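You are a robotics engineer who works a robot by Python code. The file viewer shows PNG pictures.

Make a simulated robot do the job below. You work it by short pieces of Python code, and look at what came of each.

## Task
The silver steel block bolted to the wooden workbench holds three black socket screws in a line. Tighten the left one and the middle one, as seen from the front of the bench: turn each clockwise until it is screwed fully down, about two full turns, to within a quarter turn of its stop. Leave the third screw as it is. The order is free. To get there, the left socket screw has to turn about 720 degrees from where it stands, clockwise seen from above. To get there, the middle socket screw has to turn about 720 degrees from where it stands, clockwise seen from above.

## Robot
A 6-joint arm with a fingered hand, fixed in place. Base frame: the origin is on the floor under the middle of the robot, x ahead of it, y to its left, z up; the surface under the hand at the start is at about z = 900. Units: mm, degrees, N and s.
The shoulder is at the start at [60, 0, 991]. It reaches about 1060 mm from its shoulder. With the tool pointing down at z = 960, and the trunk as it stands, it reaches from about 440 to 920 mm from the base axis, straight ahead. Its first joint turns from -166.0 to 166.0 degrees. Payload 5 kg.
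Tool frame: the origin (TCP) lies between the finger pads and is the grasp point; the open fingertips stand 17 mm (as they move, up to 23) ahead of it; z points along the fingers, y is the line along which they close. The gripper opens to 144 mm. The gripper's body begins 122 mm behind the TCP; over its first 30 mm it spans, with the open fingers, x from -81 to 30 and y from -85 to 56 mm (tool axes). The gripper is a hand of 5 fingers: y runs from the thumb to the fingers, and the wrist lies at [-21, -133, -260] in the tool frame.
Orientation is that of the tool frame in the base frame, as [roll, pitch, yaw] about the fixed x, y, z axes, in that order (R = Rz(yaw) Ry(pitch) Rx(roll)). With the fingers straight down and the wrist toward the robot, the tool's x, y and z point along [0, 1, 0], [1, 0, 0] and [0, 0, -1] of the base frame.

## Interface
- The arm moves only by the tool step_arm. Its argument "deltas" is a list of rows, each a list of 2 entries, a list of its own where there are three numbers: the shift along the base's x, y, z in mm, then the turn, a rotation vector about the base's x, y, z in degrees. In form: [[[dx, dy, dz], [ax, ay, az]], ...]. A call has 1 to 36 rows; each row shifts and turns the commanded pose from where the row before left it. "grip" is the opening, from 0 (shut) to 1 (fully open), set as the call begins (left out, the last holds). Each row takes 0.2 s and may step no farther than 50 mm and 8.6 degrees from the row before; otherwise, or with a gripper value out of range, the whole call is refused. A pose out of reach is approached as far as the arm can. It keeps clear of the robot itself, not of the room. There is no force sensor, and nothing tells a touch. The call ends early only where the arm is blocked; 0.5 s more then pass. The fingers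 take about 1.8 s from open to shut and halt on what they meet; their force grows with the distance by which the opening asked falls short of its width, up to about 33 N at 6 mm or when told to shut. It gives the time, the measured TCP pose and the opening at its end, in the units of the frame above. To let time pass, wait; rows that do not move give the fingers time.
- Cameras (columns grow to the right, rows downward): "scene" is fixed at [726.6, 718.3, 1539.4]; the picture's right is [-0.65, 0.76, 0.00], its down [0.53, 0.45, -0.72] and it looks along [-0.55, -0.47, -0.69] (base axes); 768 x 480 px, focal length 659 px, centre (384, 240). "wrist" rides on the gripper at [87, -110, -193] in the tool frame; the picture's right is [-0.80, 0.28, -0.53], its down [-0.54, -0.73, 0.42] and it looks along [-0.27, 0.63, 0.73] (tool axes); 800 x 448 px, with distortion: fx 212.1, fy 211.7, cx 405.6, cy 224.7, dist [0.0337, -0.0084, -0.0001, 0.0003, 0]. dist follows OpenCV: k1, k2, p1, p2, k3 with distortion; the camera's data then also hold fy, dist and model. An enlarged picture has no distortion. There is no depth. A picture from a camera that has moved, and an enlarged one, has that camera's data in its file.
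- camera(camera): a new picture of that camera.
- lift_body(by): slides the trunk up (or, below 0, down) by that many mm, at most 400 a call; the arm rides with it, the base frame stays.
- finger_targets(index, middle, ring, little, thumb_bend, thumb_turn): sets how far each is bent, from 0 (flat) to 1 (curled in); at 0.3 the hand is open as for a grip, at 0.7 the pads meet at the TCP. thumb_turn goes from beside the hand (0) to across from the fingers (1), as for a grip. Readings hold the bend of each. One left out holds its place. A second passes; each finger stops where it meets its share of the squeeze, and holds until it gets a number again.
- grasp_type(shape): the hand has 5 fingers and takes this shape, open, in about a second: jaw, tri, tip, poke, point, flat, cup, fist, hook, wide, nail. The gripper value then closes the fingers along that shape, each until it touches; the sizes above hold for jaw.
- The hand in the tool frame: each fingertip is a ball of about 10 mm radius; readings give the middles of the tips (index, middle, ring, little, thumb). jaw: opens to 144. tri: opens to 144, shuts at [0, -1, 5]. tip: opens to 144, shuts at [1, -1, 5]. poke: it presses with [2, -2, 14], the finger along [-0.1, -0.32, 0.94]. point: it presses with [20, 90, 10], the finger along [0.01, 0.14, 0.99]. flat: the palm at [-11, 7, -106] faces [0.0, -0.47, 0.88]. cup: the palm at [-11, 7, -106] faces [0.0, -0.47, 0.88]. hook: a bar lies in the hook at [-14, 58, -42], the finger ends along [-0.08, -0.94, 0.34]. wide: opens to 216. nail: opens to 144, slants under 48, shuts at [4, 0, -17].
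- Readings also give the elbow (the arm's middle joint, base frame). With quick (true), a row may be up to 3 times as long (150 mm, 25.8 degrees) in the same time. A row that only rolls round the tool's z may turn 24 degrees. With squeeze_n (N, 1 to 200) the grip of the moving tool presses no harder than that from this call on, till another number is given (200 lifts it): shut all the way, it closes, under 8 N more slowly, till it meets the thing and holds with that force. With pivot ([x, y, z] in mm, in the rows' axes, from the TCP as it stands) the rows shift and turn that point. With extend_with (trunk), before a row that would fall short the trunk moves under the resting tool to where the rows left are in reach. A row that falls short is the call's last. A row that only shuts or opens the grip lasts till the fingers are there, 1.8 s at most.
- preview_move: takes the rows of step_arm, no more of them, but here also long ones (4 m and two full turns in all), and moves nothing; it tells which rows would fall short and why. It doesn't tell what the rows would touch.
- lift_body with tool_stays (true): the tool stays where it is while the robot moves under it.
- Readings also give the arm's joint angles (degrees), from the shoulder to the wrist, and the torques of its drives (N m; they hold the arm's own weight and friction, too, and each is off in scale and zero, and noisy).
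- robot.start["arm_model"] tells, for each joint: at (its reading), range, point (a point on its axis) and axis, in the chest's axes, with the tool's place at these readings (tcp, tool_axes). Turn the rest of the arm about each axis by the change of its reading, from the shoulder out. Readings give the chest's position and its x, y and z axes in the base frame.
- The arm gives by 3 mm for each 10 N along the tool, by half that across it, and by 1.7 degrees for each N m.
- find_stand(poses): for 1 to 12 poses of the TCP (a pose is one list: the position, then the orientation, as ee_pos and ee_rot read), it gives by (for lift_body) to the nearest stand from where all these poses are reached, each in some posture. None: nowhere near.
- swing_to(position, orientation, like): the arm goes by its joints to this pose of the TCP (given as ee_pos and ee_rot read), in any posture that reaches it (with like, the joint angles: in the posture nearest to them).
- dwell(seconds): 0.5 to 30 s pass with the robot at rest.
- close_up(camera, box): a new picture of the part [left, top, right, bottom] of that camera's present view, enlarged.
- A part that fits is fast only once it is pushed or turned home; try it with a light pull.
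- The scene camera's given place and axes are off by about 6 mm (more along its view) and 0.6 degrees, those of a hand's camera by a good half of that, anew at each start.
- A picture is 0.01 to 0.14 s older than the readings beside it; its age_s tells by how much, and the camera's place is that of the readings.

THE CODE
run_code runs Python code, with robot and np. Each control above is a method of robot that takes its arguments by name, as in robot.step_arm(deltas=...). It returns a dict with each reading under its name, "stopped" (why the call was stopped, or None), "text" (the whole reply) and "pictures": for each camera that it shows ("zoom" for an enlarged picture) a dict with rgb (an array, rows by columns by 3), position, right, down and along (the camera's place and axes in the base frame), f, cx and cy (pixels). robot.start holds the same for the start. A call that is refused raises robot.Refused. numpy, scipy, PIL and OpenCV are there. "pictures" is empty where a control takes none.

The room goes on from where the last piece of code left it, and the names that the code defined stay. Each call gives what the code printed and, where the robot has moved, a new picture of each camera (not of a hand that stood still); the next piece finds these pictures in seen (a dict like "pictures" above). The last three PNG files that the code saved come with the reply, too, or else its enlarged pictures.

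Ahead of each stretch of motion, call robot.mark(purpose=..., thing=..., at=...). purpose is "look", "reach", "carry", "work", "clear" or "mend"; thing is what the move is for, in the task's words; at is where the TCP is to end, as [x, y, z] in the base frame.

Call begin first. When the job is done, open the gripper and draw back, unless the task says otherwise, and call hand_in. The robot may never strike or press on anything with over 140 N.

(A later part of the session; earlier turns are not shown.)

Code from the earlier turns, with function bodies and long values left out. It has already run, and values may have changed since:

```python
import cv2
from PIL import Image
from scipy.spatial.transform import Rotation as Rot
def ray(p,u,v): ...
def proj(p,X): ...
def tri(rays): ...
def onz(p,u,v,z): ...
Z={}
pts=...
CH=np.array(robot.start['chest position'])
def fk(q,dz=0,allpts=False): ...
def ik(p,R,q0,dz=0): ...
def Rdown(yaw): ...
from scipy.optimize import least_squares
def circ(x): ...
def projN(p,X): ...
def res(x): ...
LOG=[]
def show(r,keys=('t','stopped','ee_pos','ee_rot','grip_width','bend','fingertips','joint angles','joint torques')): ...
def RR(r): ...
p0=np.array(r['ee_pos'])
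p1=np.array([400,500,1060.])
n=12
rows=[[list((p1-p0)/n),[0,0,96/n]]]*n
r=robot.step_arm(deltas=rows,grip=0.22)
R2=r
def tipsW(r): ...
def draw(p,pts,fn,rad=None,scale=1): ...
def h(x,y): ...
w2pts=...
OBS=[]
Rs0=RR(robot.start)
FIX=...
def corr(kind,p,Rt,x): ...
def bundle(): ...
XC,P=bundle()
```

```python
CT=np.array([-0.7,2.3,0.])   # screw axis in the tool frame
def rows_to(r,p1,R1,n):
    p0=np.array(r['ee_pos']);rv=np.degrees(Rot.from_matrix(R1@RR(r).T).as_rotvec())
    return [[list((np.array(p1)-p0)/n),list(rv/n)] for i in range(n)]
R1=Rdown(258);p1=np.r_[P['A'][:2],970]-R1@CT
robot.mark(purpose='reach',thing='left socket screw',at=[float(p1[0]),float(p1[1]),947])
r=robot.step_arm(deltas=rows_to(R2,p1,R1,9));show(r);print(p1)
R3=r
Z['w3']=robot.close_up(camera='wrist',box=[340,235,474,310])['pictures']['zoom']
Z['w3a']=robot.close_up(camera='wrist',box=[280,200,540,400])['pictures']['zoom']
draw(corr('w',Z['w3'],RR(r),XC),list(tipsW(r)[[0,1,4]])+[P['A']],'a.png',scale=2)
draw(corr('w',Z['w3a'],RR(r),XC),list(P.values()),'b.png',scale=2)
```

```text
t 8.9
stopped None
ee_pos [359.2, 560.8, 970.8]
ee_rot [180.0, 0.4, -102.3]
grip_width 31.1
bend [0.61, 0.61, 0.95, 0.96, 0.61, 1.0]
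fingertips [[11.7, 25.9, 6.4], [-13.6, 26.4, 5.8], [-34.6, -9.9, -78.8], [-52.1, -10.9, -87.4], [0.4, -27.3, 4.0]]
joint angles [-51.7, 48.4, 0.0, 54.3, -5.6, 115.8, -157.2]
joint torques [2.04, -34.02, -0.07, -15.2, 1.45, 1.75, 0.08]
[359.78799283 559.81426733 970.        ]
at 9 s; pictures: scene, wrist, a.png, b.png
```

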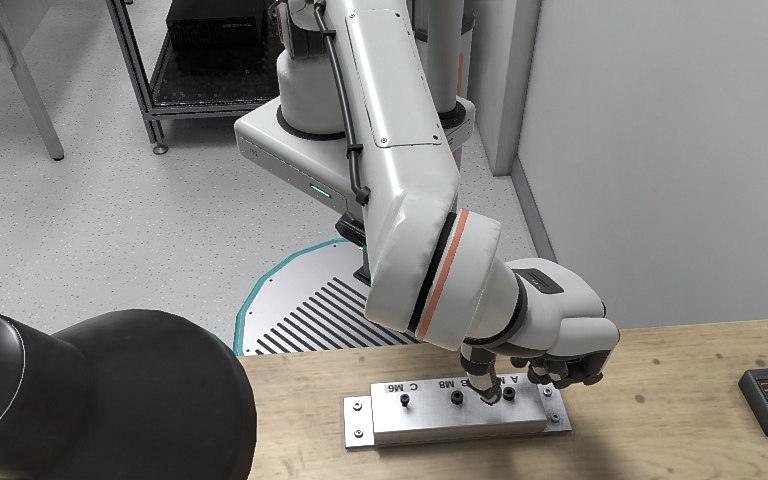

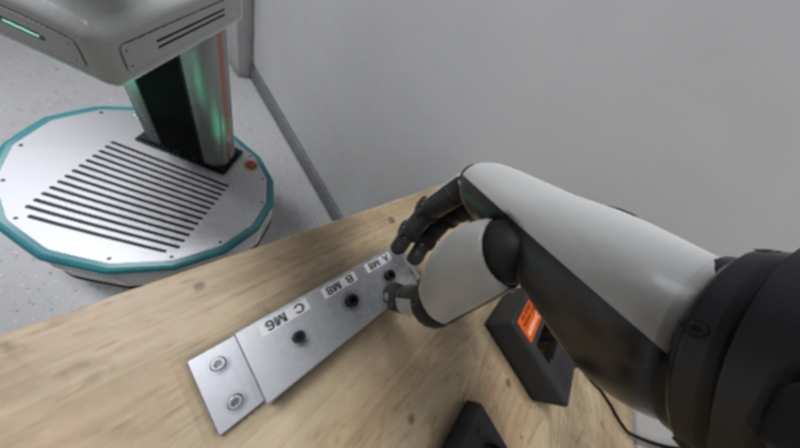

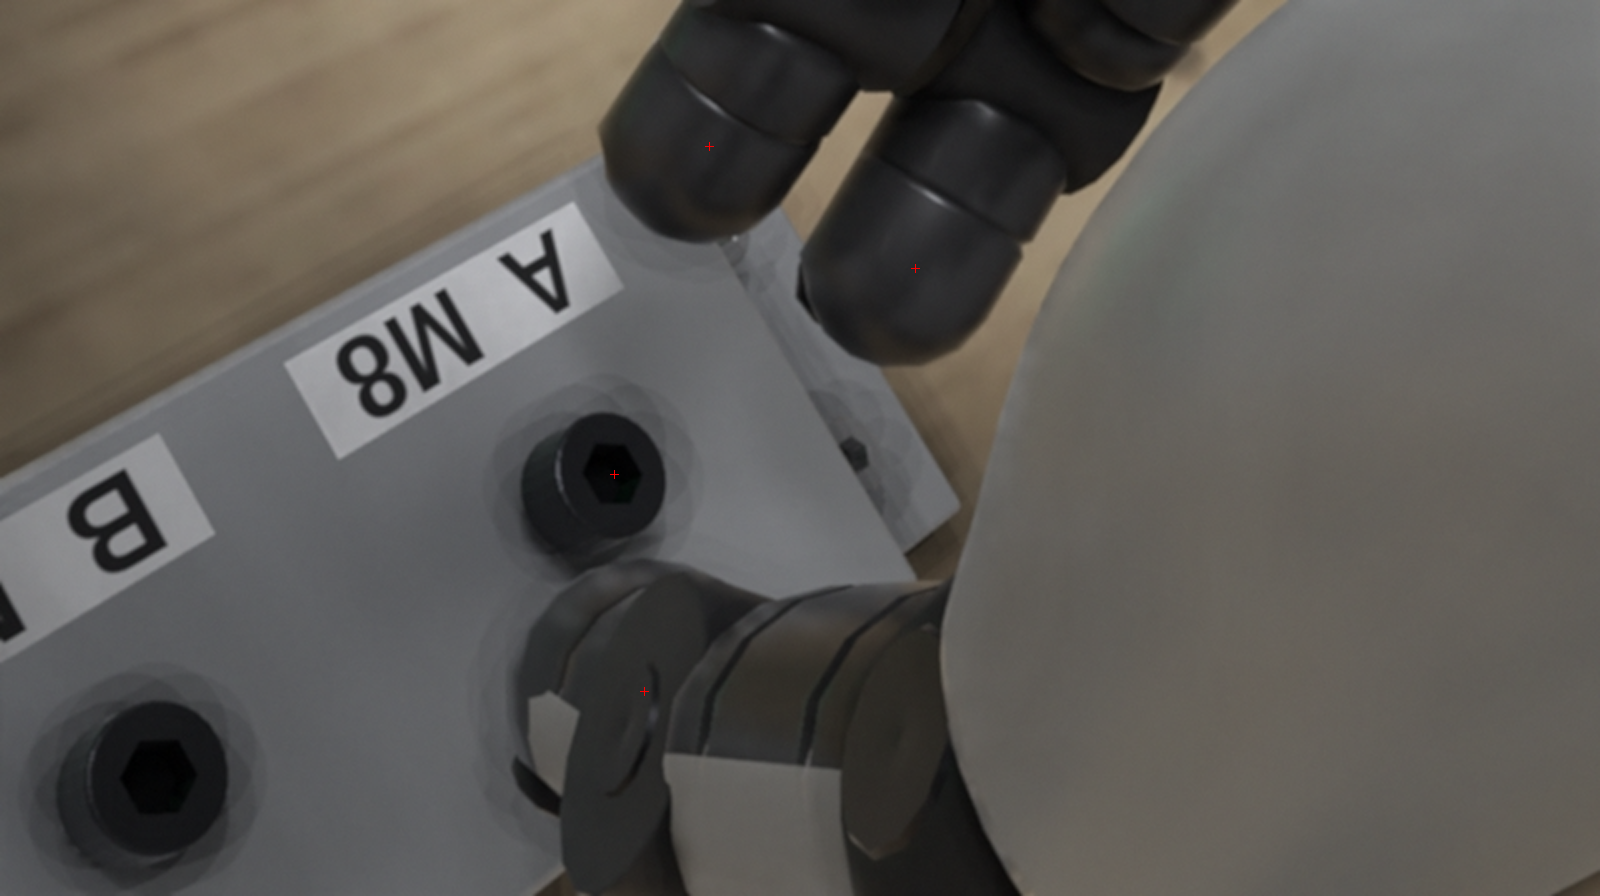

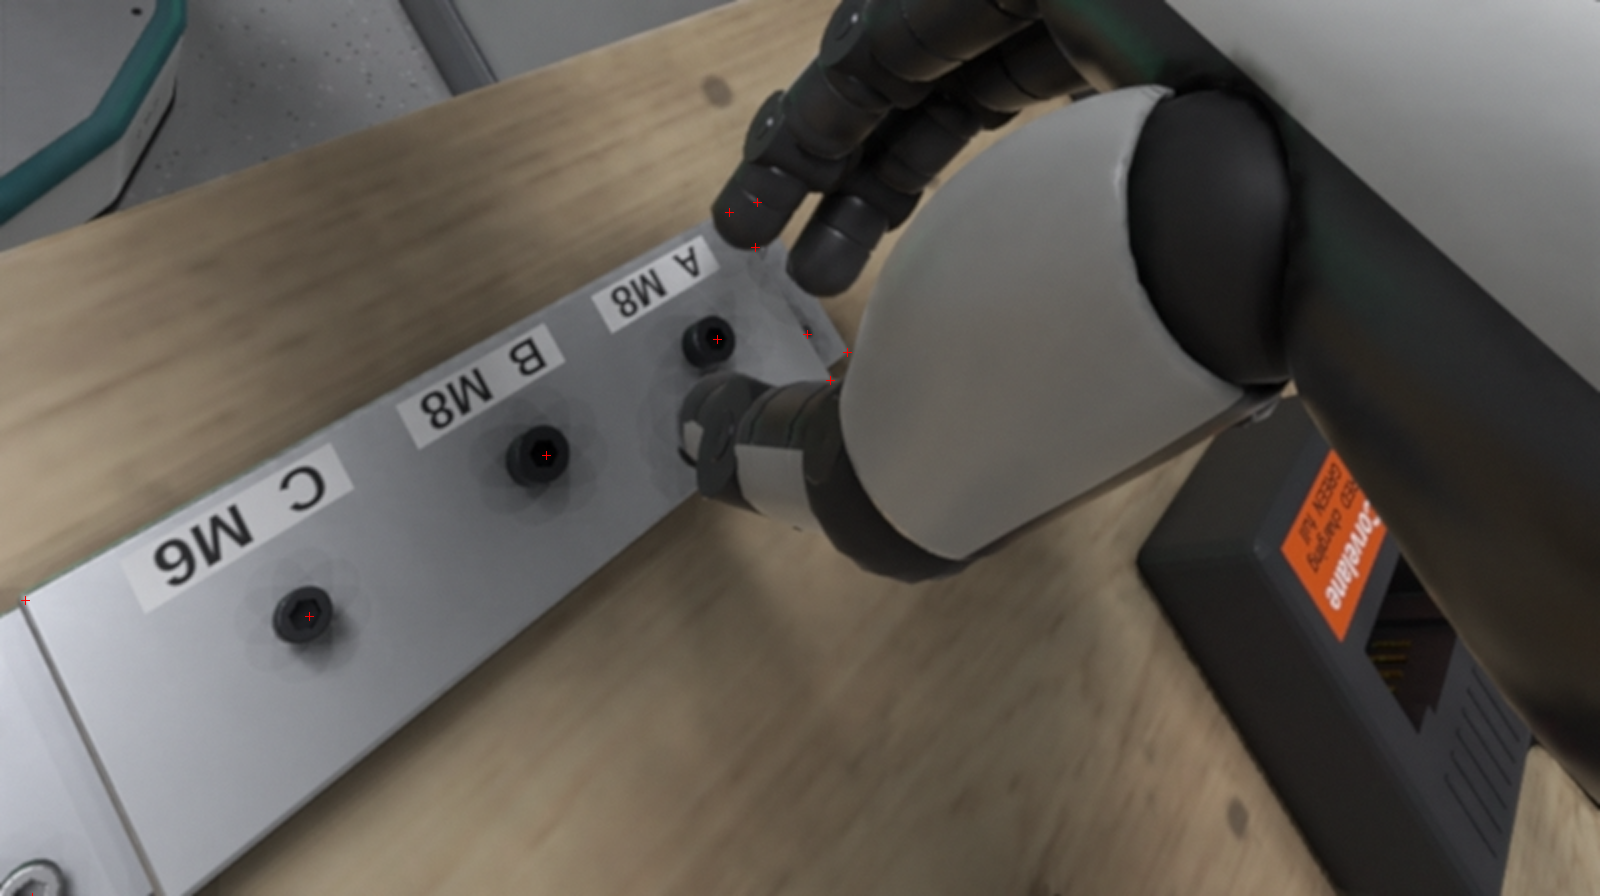

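```python
for k,uv in {'A':h(611,473),'B':h(158,777),'f2':h(961,507)}.items(): OBS.append(('w',Z['w3'],RR(R3),k,uv))
for k,uv in {'C':h(307,614),'tr':h(23,604)}.items(): OBS.append(('w',Z['w3a'],RR(R3),k,uv))
for k,uv in {'A':(505,190),'B':(193,213),'tl':(651,72),'tl2':(728,356),'b1':(737,184)}.items(): OBS.append(('s',Z['sAB'],None,k,uv))
XC,P=bundle()
def cyl(c,rad,z):
    t=np.linspace(0,2*np.pi,73);return np.c_[c[0]+rad*np.cos(t),c[1]+rad*np.sin(t),np.full(73,z)]
def overlay(p,curves,centre,half,scale):
    u=proj(p,centre);x0,y0=int(u[0]-half),int(u[1]-half)
    M=np.array([[scale,0,-scale*x0],[0,scale,-scale*y0]],float)
    im=cv2.warpAffine(p['rgb'],M,(2*half*scale,2*half*scale),flags=cv2.INTER_CUBIC)
    im=(255*(im/255.)**0.55).astype(np.uint8)
    for C in curves:
        U=(projN(p,C)-[x0,y0])*scale
        cv2.polylines(im,[np.round(U*16).astype(np.int32)],False,(255,40,40),1,cv2.LINE_AA,4)
    return im
sc=corr('s',Z['sAB'],None,XC)
ims=[overlay(sc,[cyl(P[k],7,P[k][2]),cyl(P[k],7,P[k][2]-8.5)[::1]],P[k]-[0,0,4],70,5) for k in 'AB']
Image.fromarray(np.hstack(ims)).save('a.png')
```

```text
cost 22.257680692611885 wrist [-1.6   0.26  0.95 -0.18  0.3   0.03] scene [-0.94 -3.77  0.02 -0.05 -0.97  0.44]
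A [357.6 561.1 941.3] [0.6 0.8 1.7]
B [396.4 522.5 941.3] [0.5 0.7 1.7]
C [435.2 483.9 945. ] [0.5 0.6 1.8]
b1 [310.8 585.1 911.3] [0.9 1.  1.9]
b2 [333.5 607.9 911.3] [0.9 1.1 1.9]
b3 [459.2 437.1 911.2] [0.5 0.6 1.9]
b4 [481.7 460.  911.3] [0.6 0.6 1.9]
f1 [291.2 586.3 905.8] [1.  1.1 2. ]
f2 [332.6 628.  905.9] [0.9 1.2 2. ]
f3 [460.  417.6 905.9] [0.6 0.6 2. ]
f4 [501.8 459.  905.8] [0.7 0.7 2. ]
tl [313.  564.9 930.3] [0.8 0.9 1.8]
tl2 [353.9 605.6 930.3] [0.8 1.1 1.8]
tr [439.3 439.4 930.3] [0.5 0.5 1.8]
tr2 [479.6 479.9 930.3] [0.7 0.7 1.8]
at 9 s; pictures: a.png
```

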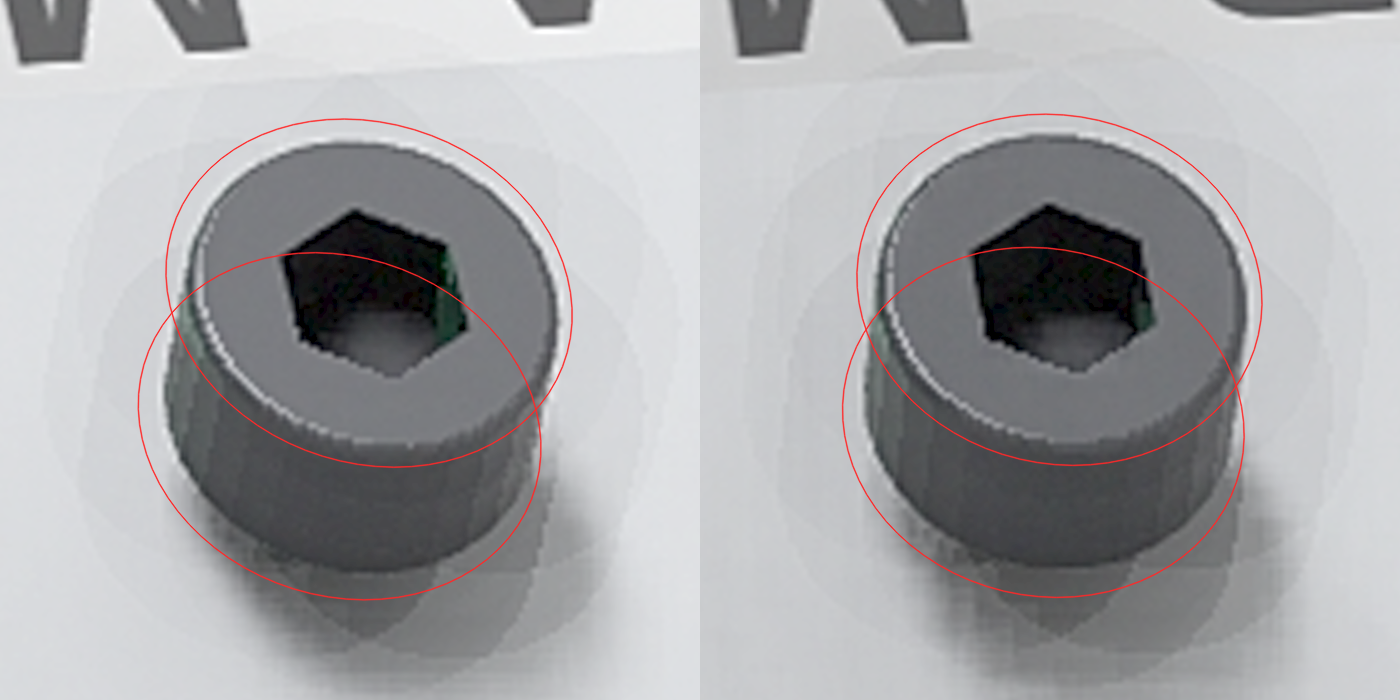

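```python
TILT=2.5
def Rg(yaw): return Rdown(yaw)@Rot.from_euler('x',-TILT,degrees=True).as_matrix()
print('thumb z',(Rg(258)@[0,-15,4])[2],'finger z',(Rg(258)@[0,13,6])[2])
CT=np.array([-0.7,2.3,6.])
for nm in 'AB':
    q=np.array(R3['joint angles'])
    for y in list(range(260,-1,-5)):
        Rr=Rg(y);q,ok=ik(np.r_[P[nm][:2],940.5]-Rr@CT,Rr,q,88)
        if y in(260,20,15,10,5,0):print(nm,y,q.round(),ok)
def hexang(p,c,z,show=False):
    # top view of the socket, and its corner angle (mod 60) in the base frame
    g=np.linspace(-7,7,141);X,Y=np.meshgrid(g,-g)
    U=projN(p,np.c_[c[0]+X.ravel(),c[1]+Y.ravel(),np.full(X.size,z)]).astype(np.float32)
    im=cv2.remap(p['rgb'],U[:,0].reshape(X.shape),U[:,1].reshape(X.shape),cv2.INTER_CUBIC)
    G=cv2.GaussianBlur(im.astype(np.float32).mean(2),(0,0),1)
    from scipy.ndimage import map_coordinates as mc
    best=(-1e9,)
    s=np.linspace(-1.4,1.4,7)
    for a in np.arange(0,60,1.):
        n=np.radians(a+30+60*np.arange(6));N=np.c_[np.cos(n),np.sin(n)];T=np.c_[-N[:,1],N[:,0]]
        E=(N[:,None]*3.05+T[:,None]*s[None,:,None]).reshape(-1,2);NN=np.repeat(N,7,0)
        d=np.arange(-2,2.01,.1);D=np.array(np.meshgrid(d,d)).reshape(2,-1).T
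        def smp(Q): return mc(G,[(7-Q[...,1])*10,(Q[...,0]+7)*10],order=1,mode='nearest')
        v=(smp(D[:,None]+E+.25*NN)-smp(D[:,None]+E-.25*NN)).mean(1);i=v.argmax()
        if v[i]>best[0]:best=(v[i],a,D[i])
    im=cv2.resize((255*(im/255.)**.5).astype(np.uint8),None,fx=3,fy=3,interpolation=cv2.INTER_CUBIC)
    n=np.radians(best[1]+60*np.arange(6));V=best[2]+3.52*np.c_[np.cos(n),np.sin(n)]
    for v in V:cv2.circle(im,(int((v[0]+7)*30+1),int((7-v[1])*30+1)),3,(255,0,0),-1)
    return best,im
H0={}
ims=[]
for k in 'AB':
    b,im=hexang(sc,P[k],P[k][2]);print(k,b);H0[k]=b;ims.append(im)
    b,im=hexang(corr('w',Z['w3'],RR(R3),XC),P[k],P[k][2]);print(k,'wrist',b);ims.append(im)
Image.fromarray(np.hstack(ims)).save('b.png')
```

```text
thumb z -4.650483696807473 finger z -5.427237293741777
A 260 [ -51.   52.    0.   52.   -6.  119. -161.] True
A 20 [-72.  57.   0.  44. -81. 143.  84.] True
A 15 [-71.  60.   0.  39. -86. 151.  80.] True
A 10 [-70.  63.   0.  33. -95. 164.  72.] True
A 5 [ -69.   66.    0.   27. -113.  184.   55.] False
A 0 [ -69.   68.    0.   23. -112.  186.   58.] False
B 260 [ -47.   52.    0.   53.   -9.  121. -167.] True
B 20 [-68.  51.   0.  54. -74. 132.  90.] True
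B 15 [-67.  53.   0.  50. -77. 138.  89.] True
B 10 [-66.  56.   0.  46. -80. 145.  87.] True
B 5 [-66.  58.   0.  42. -84. 152.  84.] True
B 0 [-65.  61.   0.  37. -91. 163.  79.] True
A (np.float32(58.53056), np.float64(46.0), array([-0.1,  0.2]))
A wrist (np.float32(15.7722645), np.float64(45.0), array([-0.2,  0.1]))
B (np.float32(54.292747), np.float64(46.0), array([-0.1,  0.1]))
B wrist (np.float32(15.092579), np.float64(45.0), array([-0.1,  0. ]))
at 9 s; pictures: b.png
```

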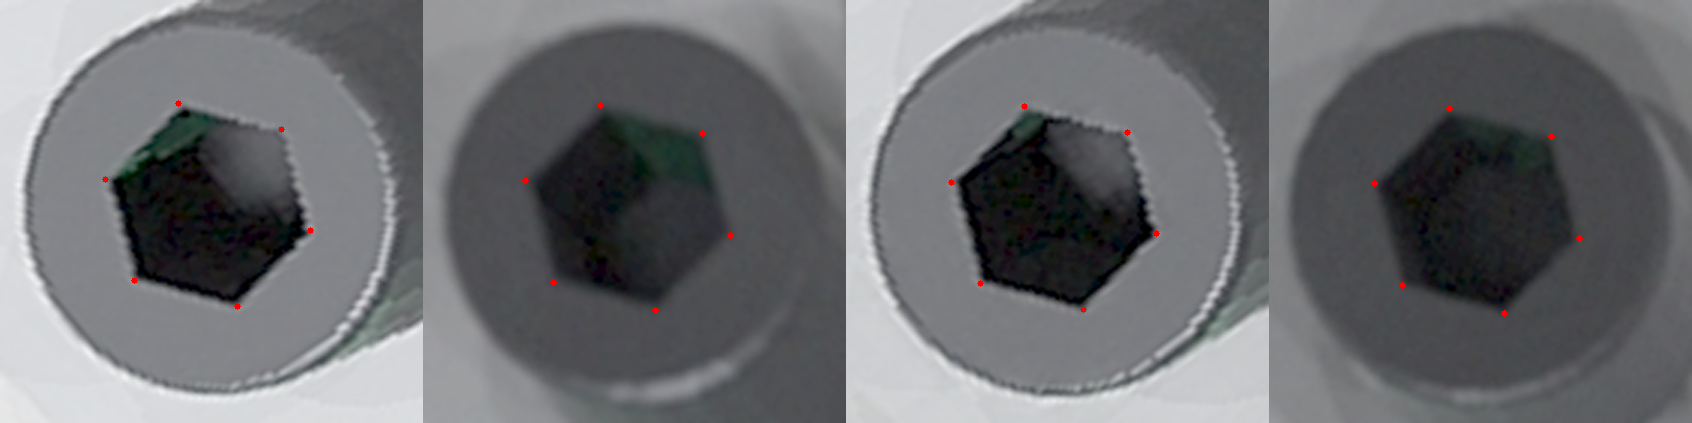

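```python
R1=Rg(263);p1=np.r_[P['A'][:2],940.6]-R1@CT
r=robot.step_arm(deltas=rows_to(R3,p1,R1,4));show(r);print(p1,Rot.from_matrix(R1).as_euler('xyz',degrees=True));print(tipsW(r)[[0,1,4]].round(1))
R4=r
def wz(): return robot.close_up(camera='wrist',box=[340,235,474,310])['pictures']['zoom']
Z['w4']=wz()
draw(corr('w',Z['w4'],RR(r),XC),list(tipsW(r)[[0,1,4]])+[P['A'],P['B']],'a.png',scale=1.5)
Z['s4']=robot.close_up(camera='scene',box=[445,355,573,435])['pictures']['zoom']
draw(corr('s',Z['s4'],None,XC),list(tipsW(r)[[0,1,4]])+[P['A'],P['B']],'b.png',10,scale=1.5)
```

```text
t 10.0
stopped None
ee_pos [360.6, 559.9, 949.9]
ee_rot [177.9, -0.2, -96.7]
grip_width 31.5
bend [0.61, 0.61, 0.95, 0.96, 0.61, 1.0]
fingertips [[11.7, 25.9, 6.4], [-13.6, 26.4, 5.8], [-34.6, -9.9, -78.8], [-52.1, -10.9, -87.4], [0.4, -27.3, 4.0]]
joint angles [-51.7, 53.7, 0.0, 48.9, -9.6, 122.6, -165.1]
joint torques [0.58, -30.6, 1.13, -13.25, 0.9, 1.22, 0.09]
[360.03450453 560.05577554 946.49396474] [177.5   0.  -97. ]
[[333.3 551.3 944.5]
 [335.8 576.5 945. ]
 [387.5 556.3 944.9]]
at 10 s; pictures: scene, wrist, a.png, b.png
```

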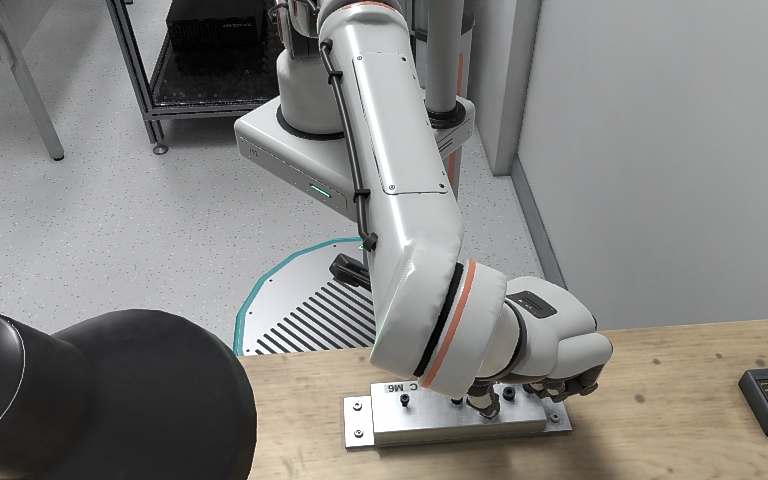

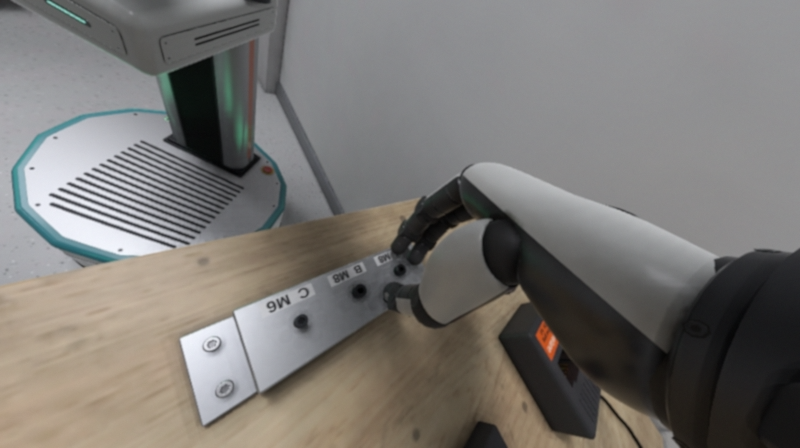

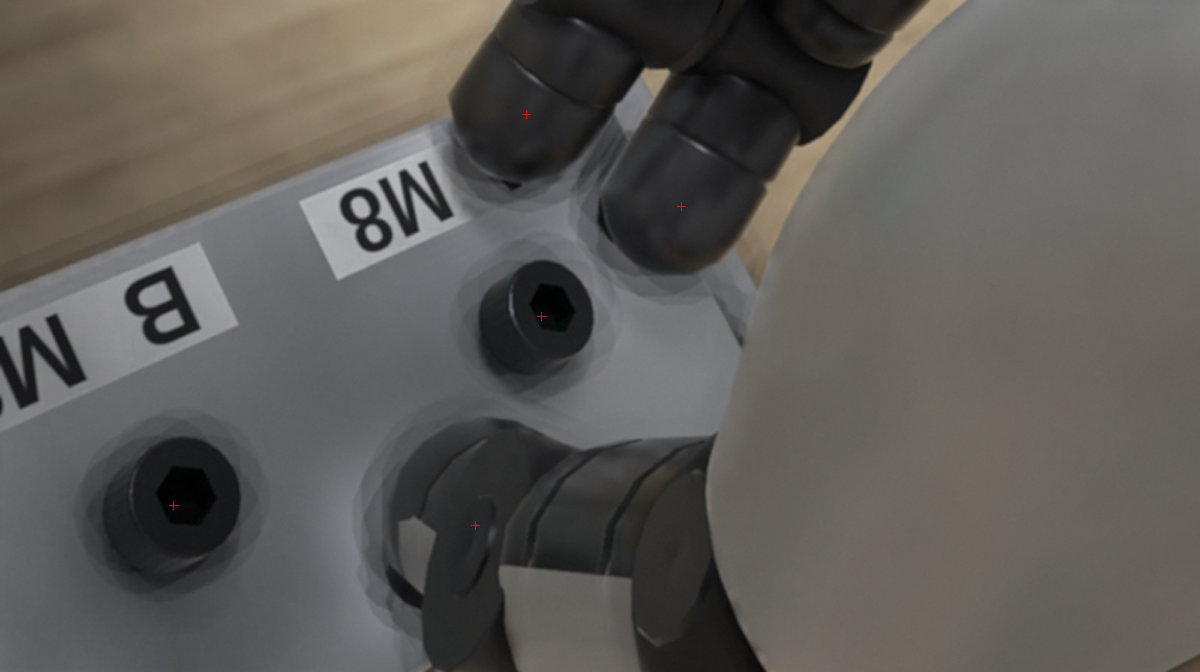

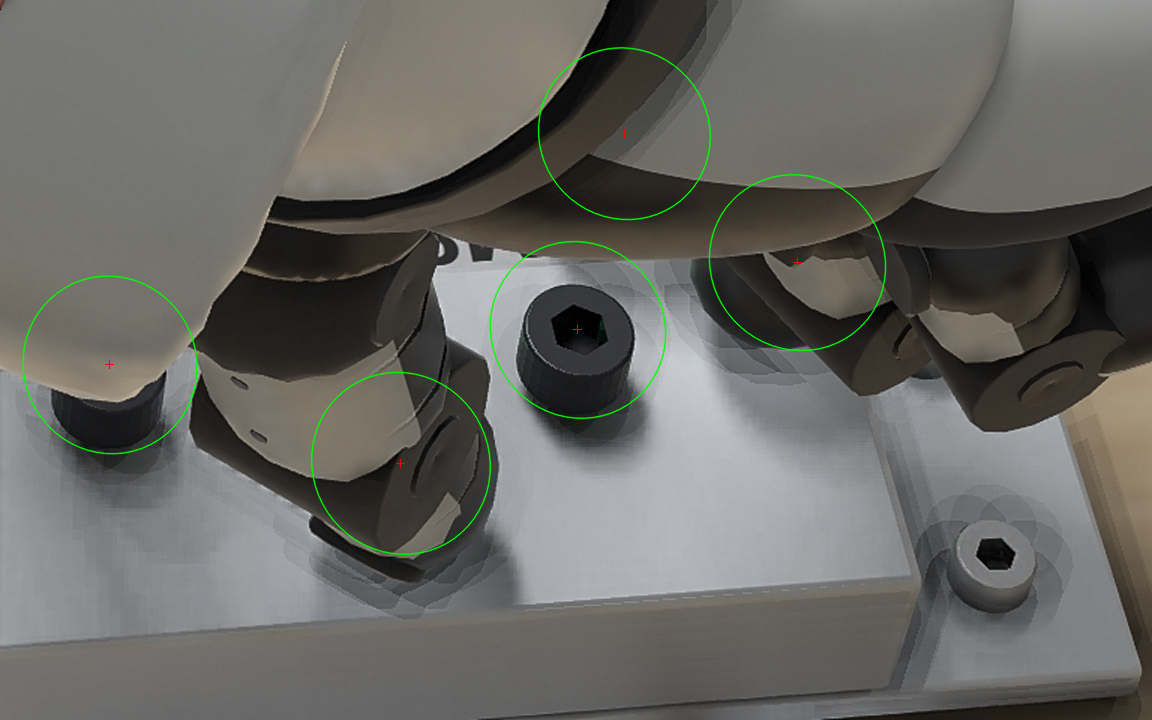

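```python
c=robot.camera(camera='wrist');print(c.keys());print(c['text'])
print(c['pictures']['wrist']['position'],Z['w4']['position'],seen['wrist']['position'])
for rr,z in ((robot.start,Z['wAll']),(R2,Z['w2']),(R3,Z['w3']),(R4,Z['w4'])):
    print((RR(rr).T@(z['position']-rr['ee_pos'])).round(2),(RR(rr).T@z['along']).round(4),(RR(rr).T@z['right']).round(4))
print(R4['text'])
for rr in (robot.start,R2,R3,R4):
    print(fk(np.array(rr['joint angles']),0)[0]-CH+np.array(rr['chest position'])-rr['ee_pos'],rr['chest position'],rr['chest axes'])
```

```text
dict_keys(['stopped', 'text', 'taken', 'pictures'])
taken
[ 466.8  460.3 1139.5] [ 466.8  460.3 1139.5] [ 466.8  460.3 1139.5]
[  87.7  -108.54 -193.91] [-0.2683  0.6269  0.7314] [-0.7964  0.283  -0.5346]
[  86.93 -110.12 -195.05] [-0.2681  0.6252  0.733 ] [-0.7973  0.2831 -0.533 ]
[  87.9  -111.27 -193.42] [-0.2673  0.6273  0.7314] [-0.796   0.284  -0.5346]
[  87.19 -110.08 -193.46] [-0.2666  0.6275  0.7316] [-0.7962  0.2845 -0.534 ]
t: 10.0
ee_pos: [360.6, 559.9, 949.9]
ee_rot: [177.9, -0.2, -96.7]
grip_width: 31.5
shape: tri
bend: [0.61, 0.61, 0.95, 0.96, 0.61, 1.0]
fingertips: [[11.7, 25.9, 6.4], [-13.6, 26.4, 5.8], [-34.6, -9.9, -78.8], [-52.1, -10.9, -87.4], [0.4, -27.3, 4.0]]
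joint angles: [-51.7, 53.7, 0.0, 48.9, -9.6, 122.6, -165.1]
joint torques: [0.58, -30.6, 1.13, -13.25, 0.9, 1.22, 0.09]
elbow: [252.3, 241.6, 1257.8]
joints allow a turn about the tool's z of: [100.0, 0.0]
trunk travel left (down, up): [-490.0, 100.0]
chest position: [1.4, 2.0, 1078.2]
chest axes: [[1.0, 0.0, -0.0007], [0.0, 1.0, -0.0019], [0.0007, 0.0019, 1.0]]
[-0.02650831  0.74105349  0.56073372] [0.6, 2.3, 990.2] [[1.0, 0.0, -0.0005], [0.0, 1.0, -0.0013], [0.0005, 0.0013, 1.0]]
[-1.58120943 -1.95269822  1.06958029] [0.2, 1.2, 1078.0] [[1.0, 0.0, -0.0006], [0.0, 1.0, -0.0016], [0.0006, 0.0016, 1.0]]
[ 1.05206486 -1.64344883  0.58000588] [1.5, 2.2, 1078.1] [[1.0, -0.0001, -0.0007], [0.0001, 1.0, -0.0021], [0.0007, 0.0021, 1.0]]
[ 0.69166619 -1.35982415 -0.1983874 ] [1.4, 2.0, 1078.2] [[1.0, 0.0, -0.0007], [0.0, 1.0, -0.0019], [0.0007, 0.0019, 1.0]]
at 10 s; pictures: none, as the robot has not moved
```

```python
r=robot.step_arm(deltas=[[[0,0,1.0],[0,0,0]],[[0,0,0],[0,0,0]],[[0,0,0],[0,0,0]],[[0,0,0],[0,0,0]]],grip=0.0);show(r);print(tipsW(r)[[0,1,4]].round(1))
R5=r
Z['w5']=wz()
draw(corr('w',Z['w5'],RR(r),XC),list(tipsW(r)[[0,1,4]])+[P['A'],P['B']],'a.png',scale=1.5)
Z['s5']=robot.close_up(camera='scene',box=[445,355,573,435])['pictures']['zoom']
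draw(corr('s',Z['s5'],None,XC),[],'b.png',10,scale=1.5)
print(hexang(corr('w',Z['w5'],RR(r),XC),P['A'],P['A'][2]+1.5)[0],hexang(corr('s',Z['s5'],None,XC),P['A'],P['A'][2])[0])
```

```text
t 11.3
stopped None
ee_pos [361.3, 561.7, 947.7]
ee_rot [177.9, -0.3, -96.7]
grip_width 1.6
bend [0.69, 0.69, 0.95, 0.96, 0.68, 1.0]
fingertips [[12.7, 9.0, 6.9], [-13.1, 12.8, 5.2], [-34.6, -9.9, -78.8], [-52.1, -10.9, -87.4], [0.6, -16.3, 4.9]]
joint angles [-51.8, 54.0, 0.0, 48.4, -9.8, 123.0, -165.0]
joint torques [0.36, -31.56, 1.24, -12.86, 0.99, 1.42, -0.04]
[[350.6 550.1 941.2]
 [349.9 576.2 942.9]
 [377.2 559.2 942.2]]
(np.float32(9.944205), np.float64(26.0), array([-1.4, -0.8])) (np.float32(28.733097), np.float64(46.0), array([-0.1,  0.2]))
at 11 s; pictures: scene, wrist, a.png, b.png
```

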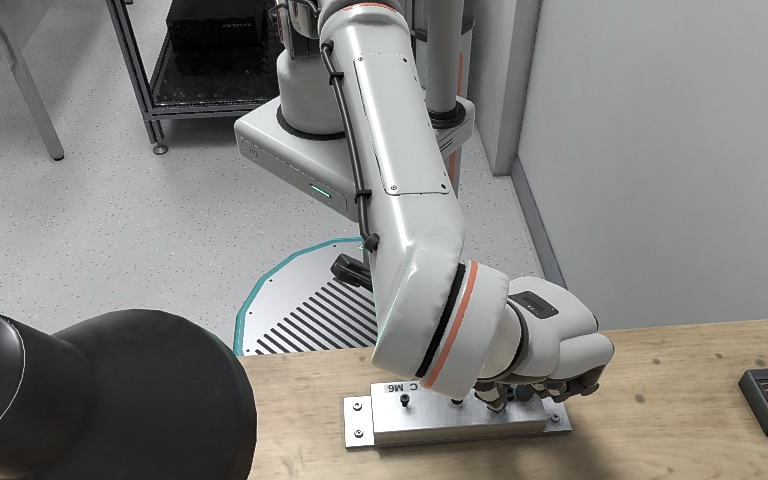

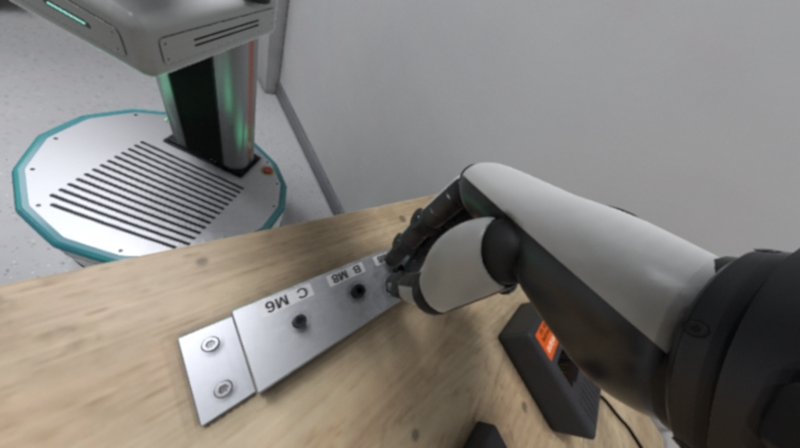

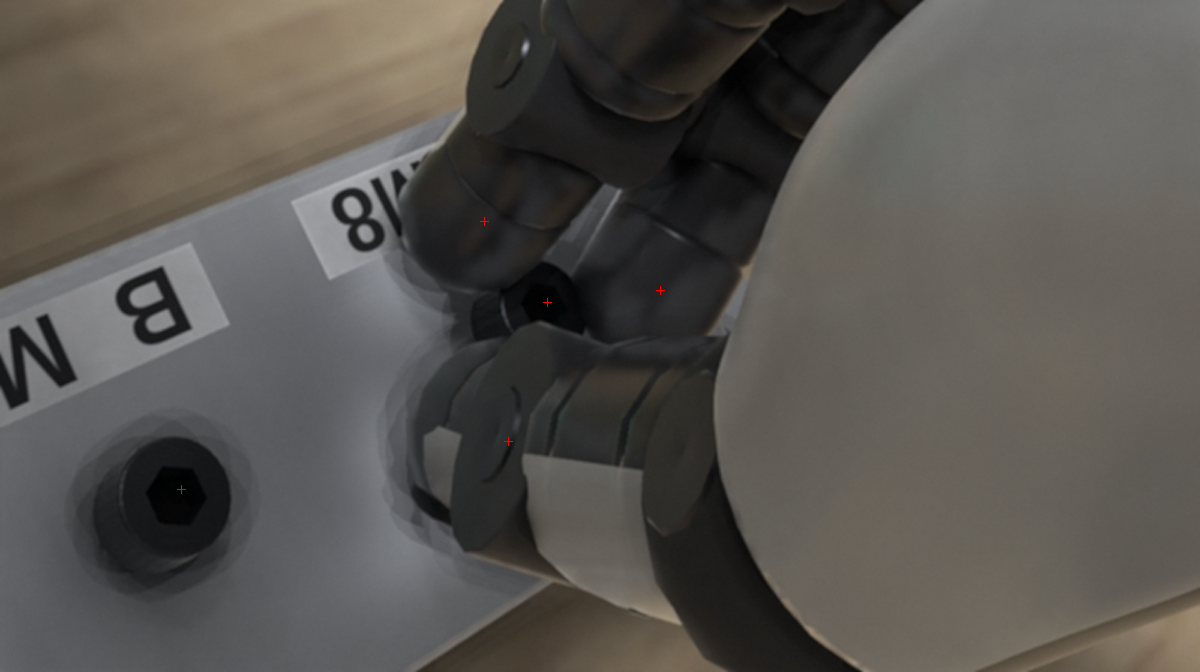

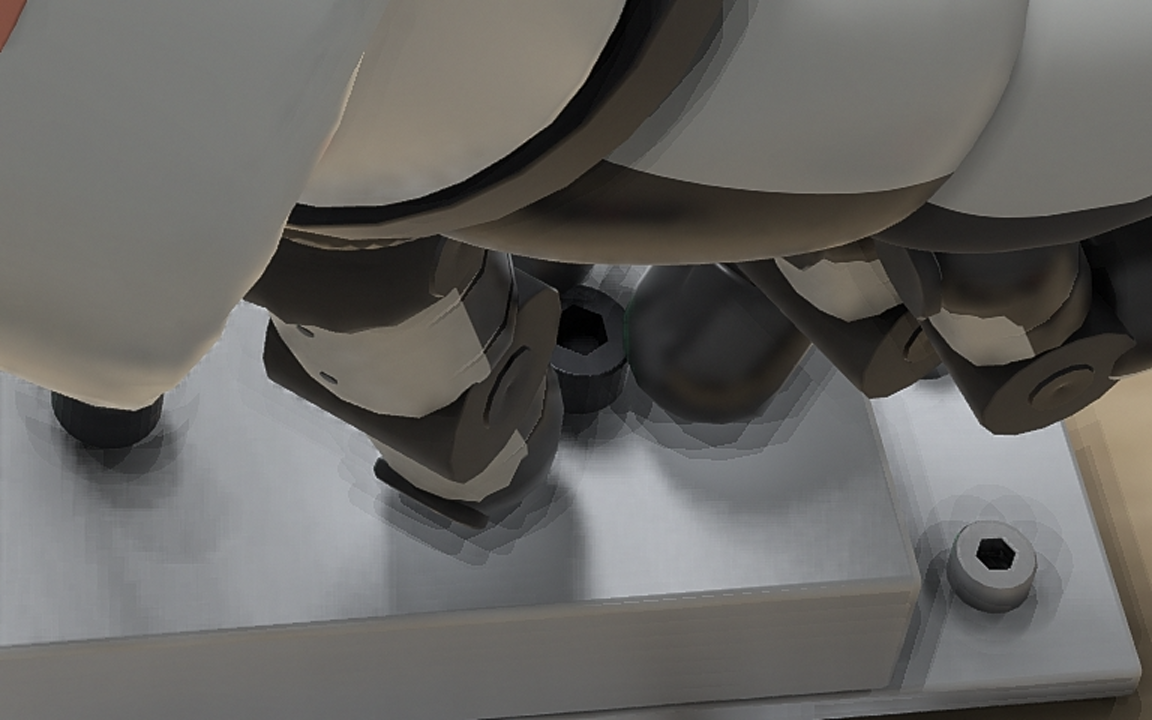

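```python
CT=np.array([-1.3,2.0,6.])
def turn(r,deg,grip=None,dz=0,step=8.3):
    n=int(np.ceil(abs(deg)/step));kw={} if grip is None else {'grip':grip}
    return robot.step_arm(deltas=[[[0,0,dz/n],[0,0,deg/n]]]*n,pivot=[float(v) for v in RR(r)@CT],**kw)
def look(r,k,tag):
    w=wz();s=robot.close_up(camera='scene',box=[425,360,553,440])['pictures']['zoom']
    Z['w'+tag]=w;Z['s'+tag]=s
    wc=corr('w',w,RR(r),XC);sc_=corr('s',s,None,XC)
    b1,i1=hexang(wc,P[k],P[k][2]);b2,i2=hexang(sc_,P[k],P[k][2]);print('hex wrist',b1,'scene',b2)
    g=lambda im:(255*(im/255.)**.7).astype(np.uint8)
    top=np.hstack([g(w['rgb']),np.pad(i1,((0,25),(0,0),(0,0)))])
    bot=np.hstack([np.pad(g(s['rgb']),((0,0),(0,32),(0,0))),np.pad(i2,((0,57),(0,0),(0,0)))])
    Image.fromarray(np.vstack([top,bot])).save('a.png')
    print('axis',(np.array(r['ee_pos'])+RR(r)@CT).round(1),'tips z',tipsW(r)[[0,1,4],2].round(1))
robot.mark(purpose='work',thing='left socket screw',at=[357,563,947])
r=turn(r,-41);show(r);look(r,'A','6')
```

```text
t 12.8
stopped None
ee_pos [358.6, 559.8, 950.7]
ee_rot [177.4, -0.5, -137.7]
grip_width 0.0
bend [0.71, 0.71, 1.0, 1.0, 0.73, 1.0]
fingertips [[10.4, 3.2, 4.3], [-13.3, 5.9, 2.1], [-35.1, -8.9, -90.5], [-52.1, -7.1, -98.6], [-1.1, -0.7, 0.9]]
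joint angles [-48.5, 35.0, 0.0, 80.2, 20.8, 79.4, -124.5]
joint torques [0.77, -26.24, 0.64, -13.73, 1.42, -0.2, -0.24]
hex wrist (np.float32(6.34044), np.float64(39.0), array([-2. , -0.2])) scene (np.float32(16.085451), np.float64(34.0), array([ 1.5, -0.9]))
axis [358.  562.3 944.8] tips z [946.6 948.8 949.8]
at 13 s; pictures: scene, wrist, a.png
```

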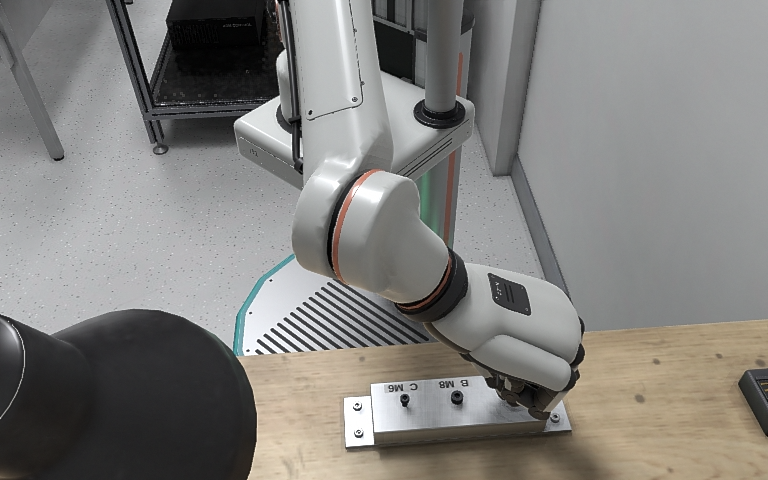

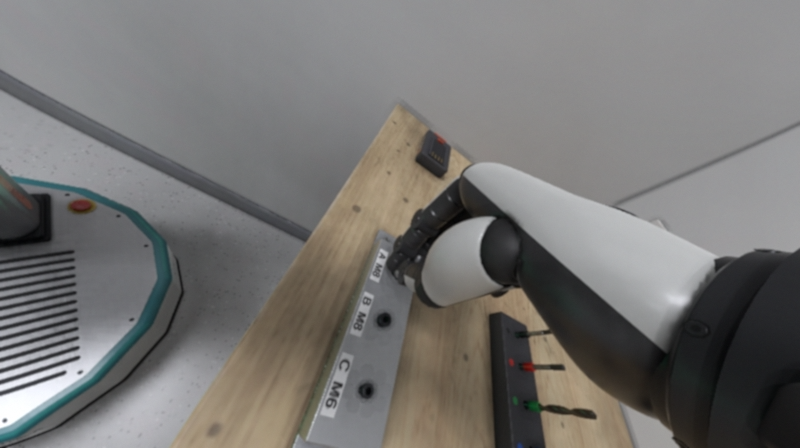

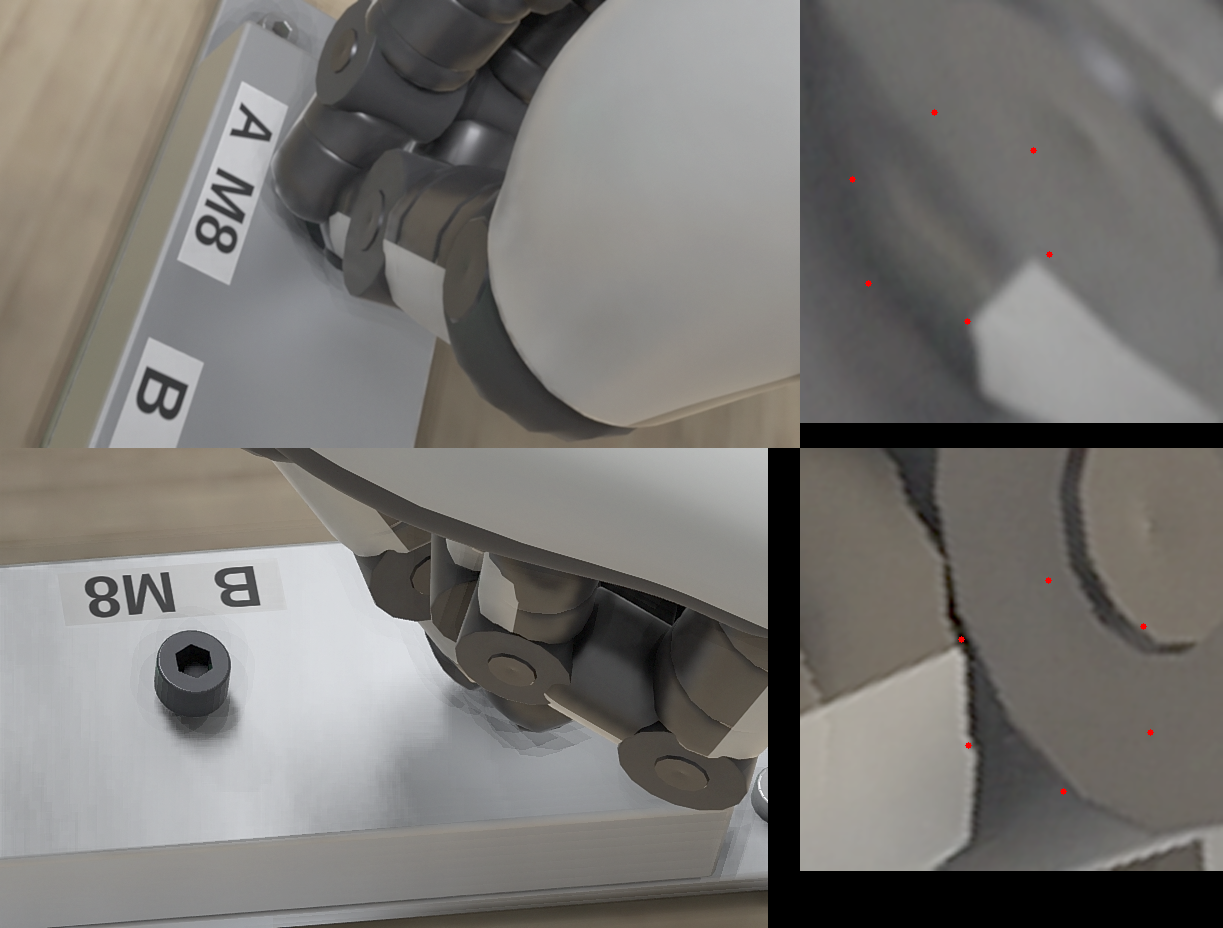

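```python
R6=r
robot.mark(purpose='mend',thing='left socket screw',at=[358,560,949])
r=robot.step_arm(deltas=[[[0,0,0],[0,0,0]]],grip=0.2);show(r);look(r,'A','7');R7=r
print(r['text'])
```

```text
t 13.9
stopped None
ee_pos [358.1, 560.2, 948.8]
ee_rot [177.4, -0.3, -137.7]
grip_width 28.7
bend [0.62, 0.62, 0.95, 0.96, 0.62, 1.0]
fingertips [[12.3, 24.4, 5.8], [-11.7, 25.2, 6.0], [-35.1, -9.5, -79.3], [-51.7, -12.4, -87.2], [0.7, -24.9, 4.5]]
joint angles [-48.5, 35.0, 0.0, 80.5, 21.1, 79.0, -124.7]
joint torques [1.19, -28.81, 0.6, -14.5, 0.9, 0.64, 0.11]
hex wrist (np.float32(17.846542), np.float64(43.0), array([-1. ,  1.6])) scene (np.float32(11.70129), np.float64(6.0), array([-1.1,  2. ]))
axis [357.5 562.7 942.9] tips z [944.2 943.9 943.2]
t: 13.9
ee_pos: [358.1, 560.2, 948.8]
ee_rot: [177.4, -0.3, -137.7]
grip_width: 28.7
shape: tri
bend: [0.62, 0.62, 0.95, 0.96, 0.62, 1.0]
fingertips: [[12.3, 24.4, 5.8], [-11.7, 25.2, 6.0], [-35.1, -9.5, -79.3], [-51.7, -12.4, -87.2], [0.7, -24.9, 4.5]]
joint angles: [-48.5, 35.0, 0.0, 80.5, 21.1, 79.0, -124.7]
joint torques: [1.19, -28.81, 0.6, -14.5, 0.9, 0.64, 0.11]
elbow: [216.5, 175.6, 1346.7]
joints allow a turn about the tool's z of: [60.0, -40.0]
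trunk travel left (down, up): [-490.0, 100.0]
chest position: [0.2, 1.1, 1078.6]
chest axes: [[1.0, 0.0001, -0.0006], [-0.0001, 1.0, -0.0019], [0.0006, 0.0019, 1.0]]
at 14 s; pictures: scene, wrist, a.png
```

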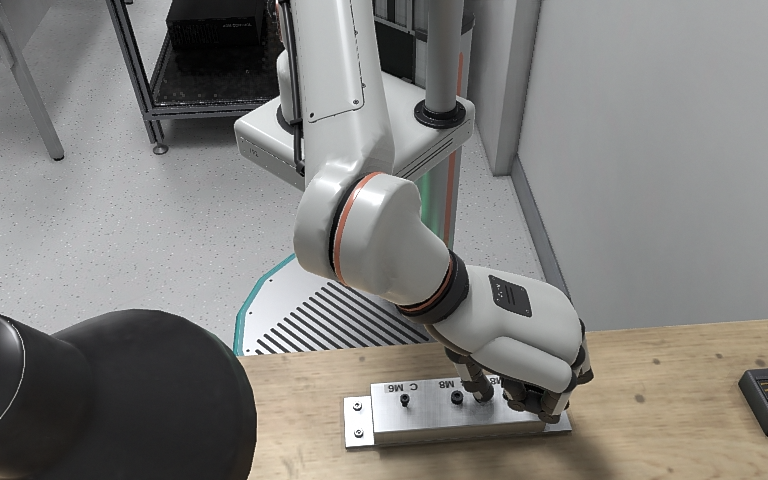

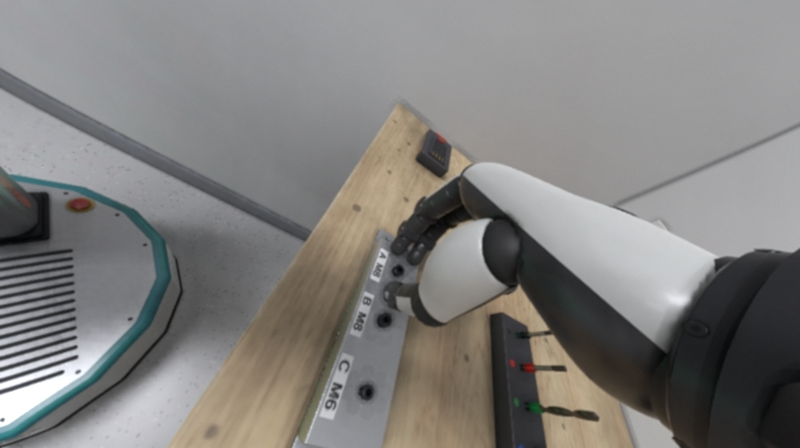

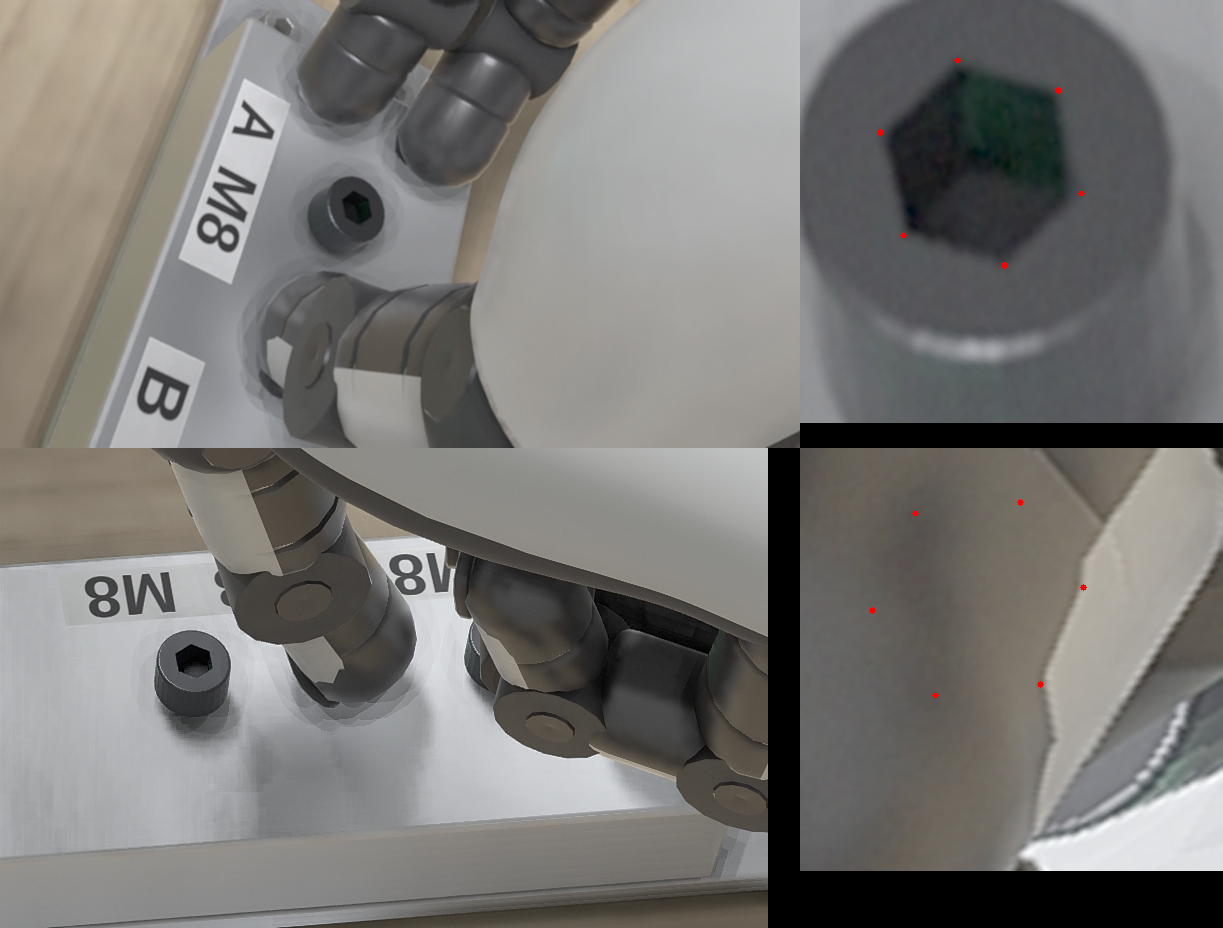

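```python
Z['w7a']=robot.close_up(camera='wrist',box=[300,215,480,448])['pictures']['zoom']
print({a:(v if a!='rgb' else v.shape) for a,v in Z['w7a'].items()})
def gam(p,g=.7):
    q=dict(p);q['rgb']=(255*(p['rgb']/255.)**g).astype(np.uint8);return q
draw(gam(corr('w',Z['w7a'],RR(R7),XC)),list(P.values()),'a.png',scale=2)
draw(gam(corr('w',Z['w7'],RR(R7),XC)),list(tipsW(R7)[[0,1,4]]),'b.png',10,scale=2)
draw(gam(corr('s',Z['s7'],None,XC)),list(tipsW(R7)[[0,1,4]]),'c.png',10,scale=2)
```

```text
{'position': array([ 374.1,  414.9, 1138.1]), 'right': array([0.4153, 0.7293, 0.5436]), 'down': array([ 0.8757, -0.1587, -0.456 ]), 'along': array([-0.2463,  0.6654, -0.7047]), 'f': 417.1, 'cx': 430.1, 'cy': 19.0, 'age_s': 0.026, 'rgb': (448, 800, 3)}
at 14 s; pictures: a.png, b.png, c.png
```

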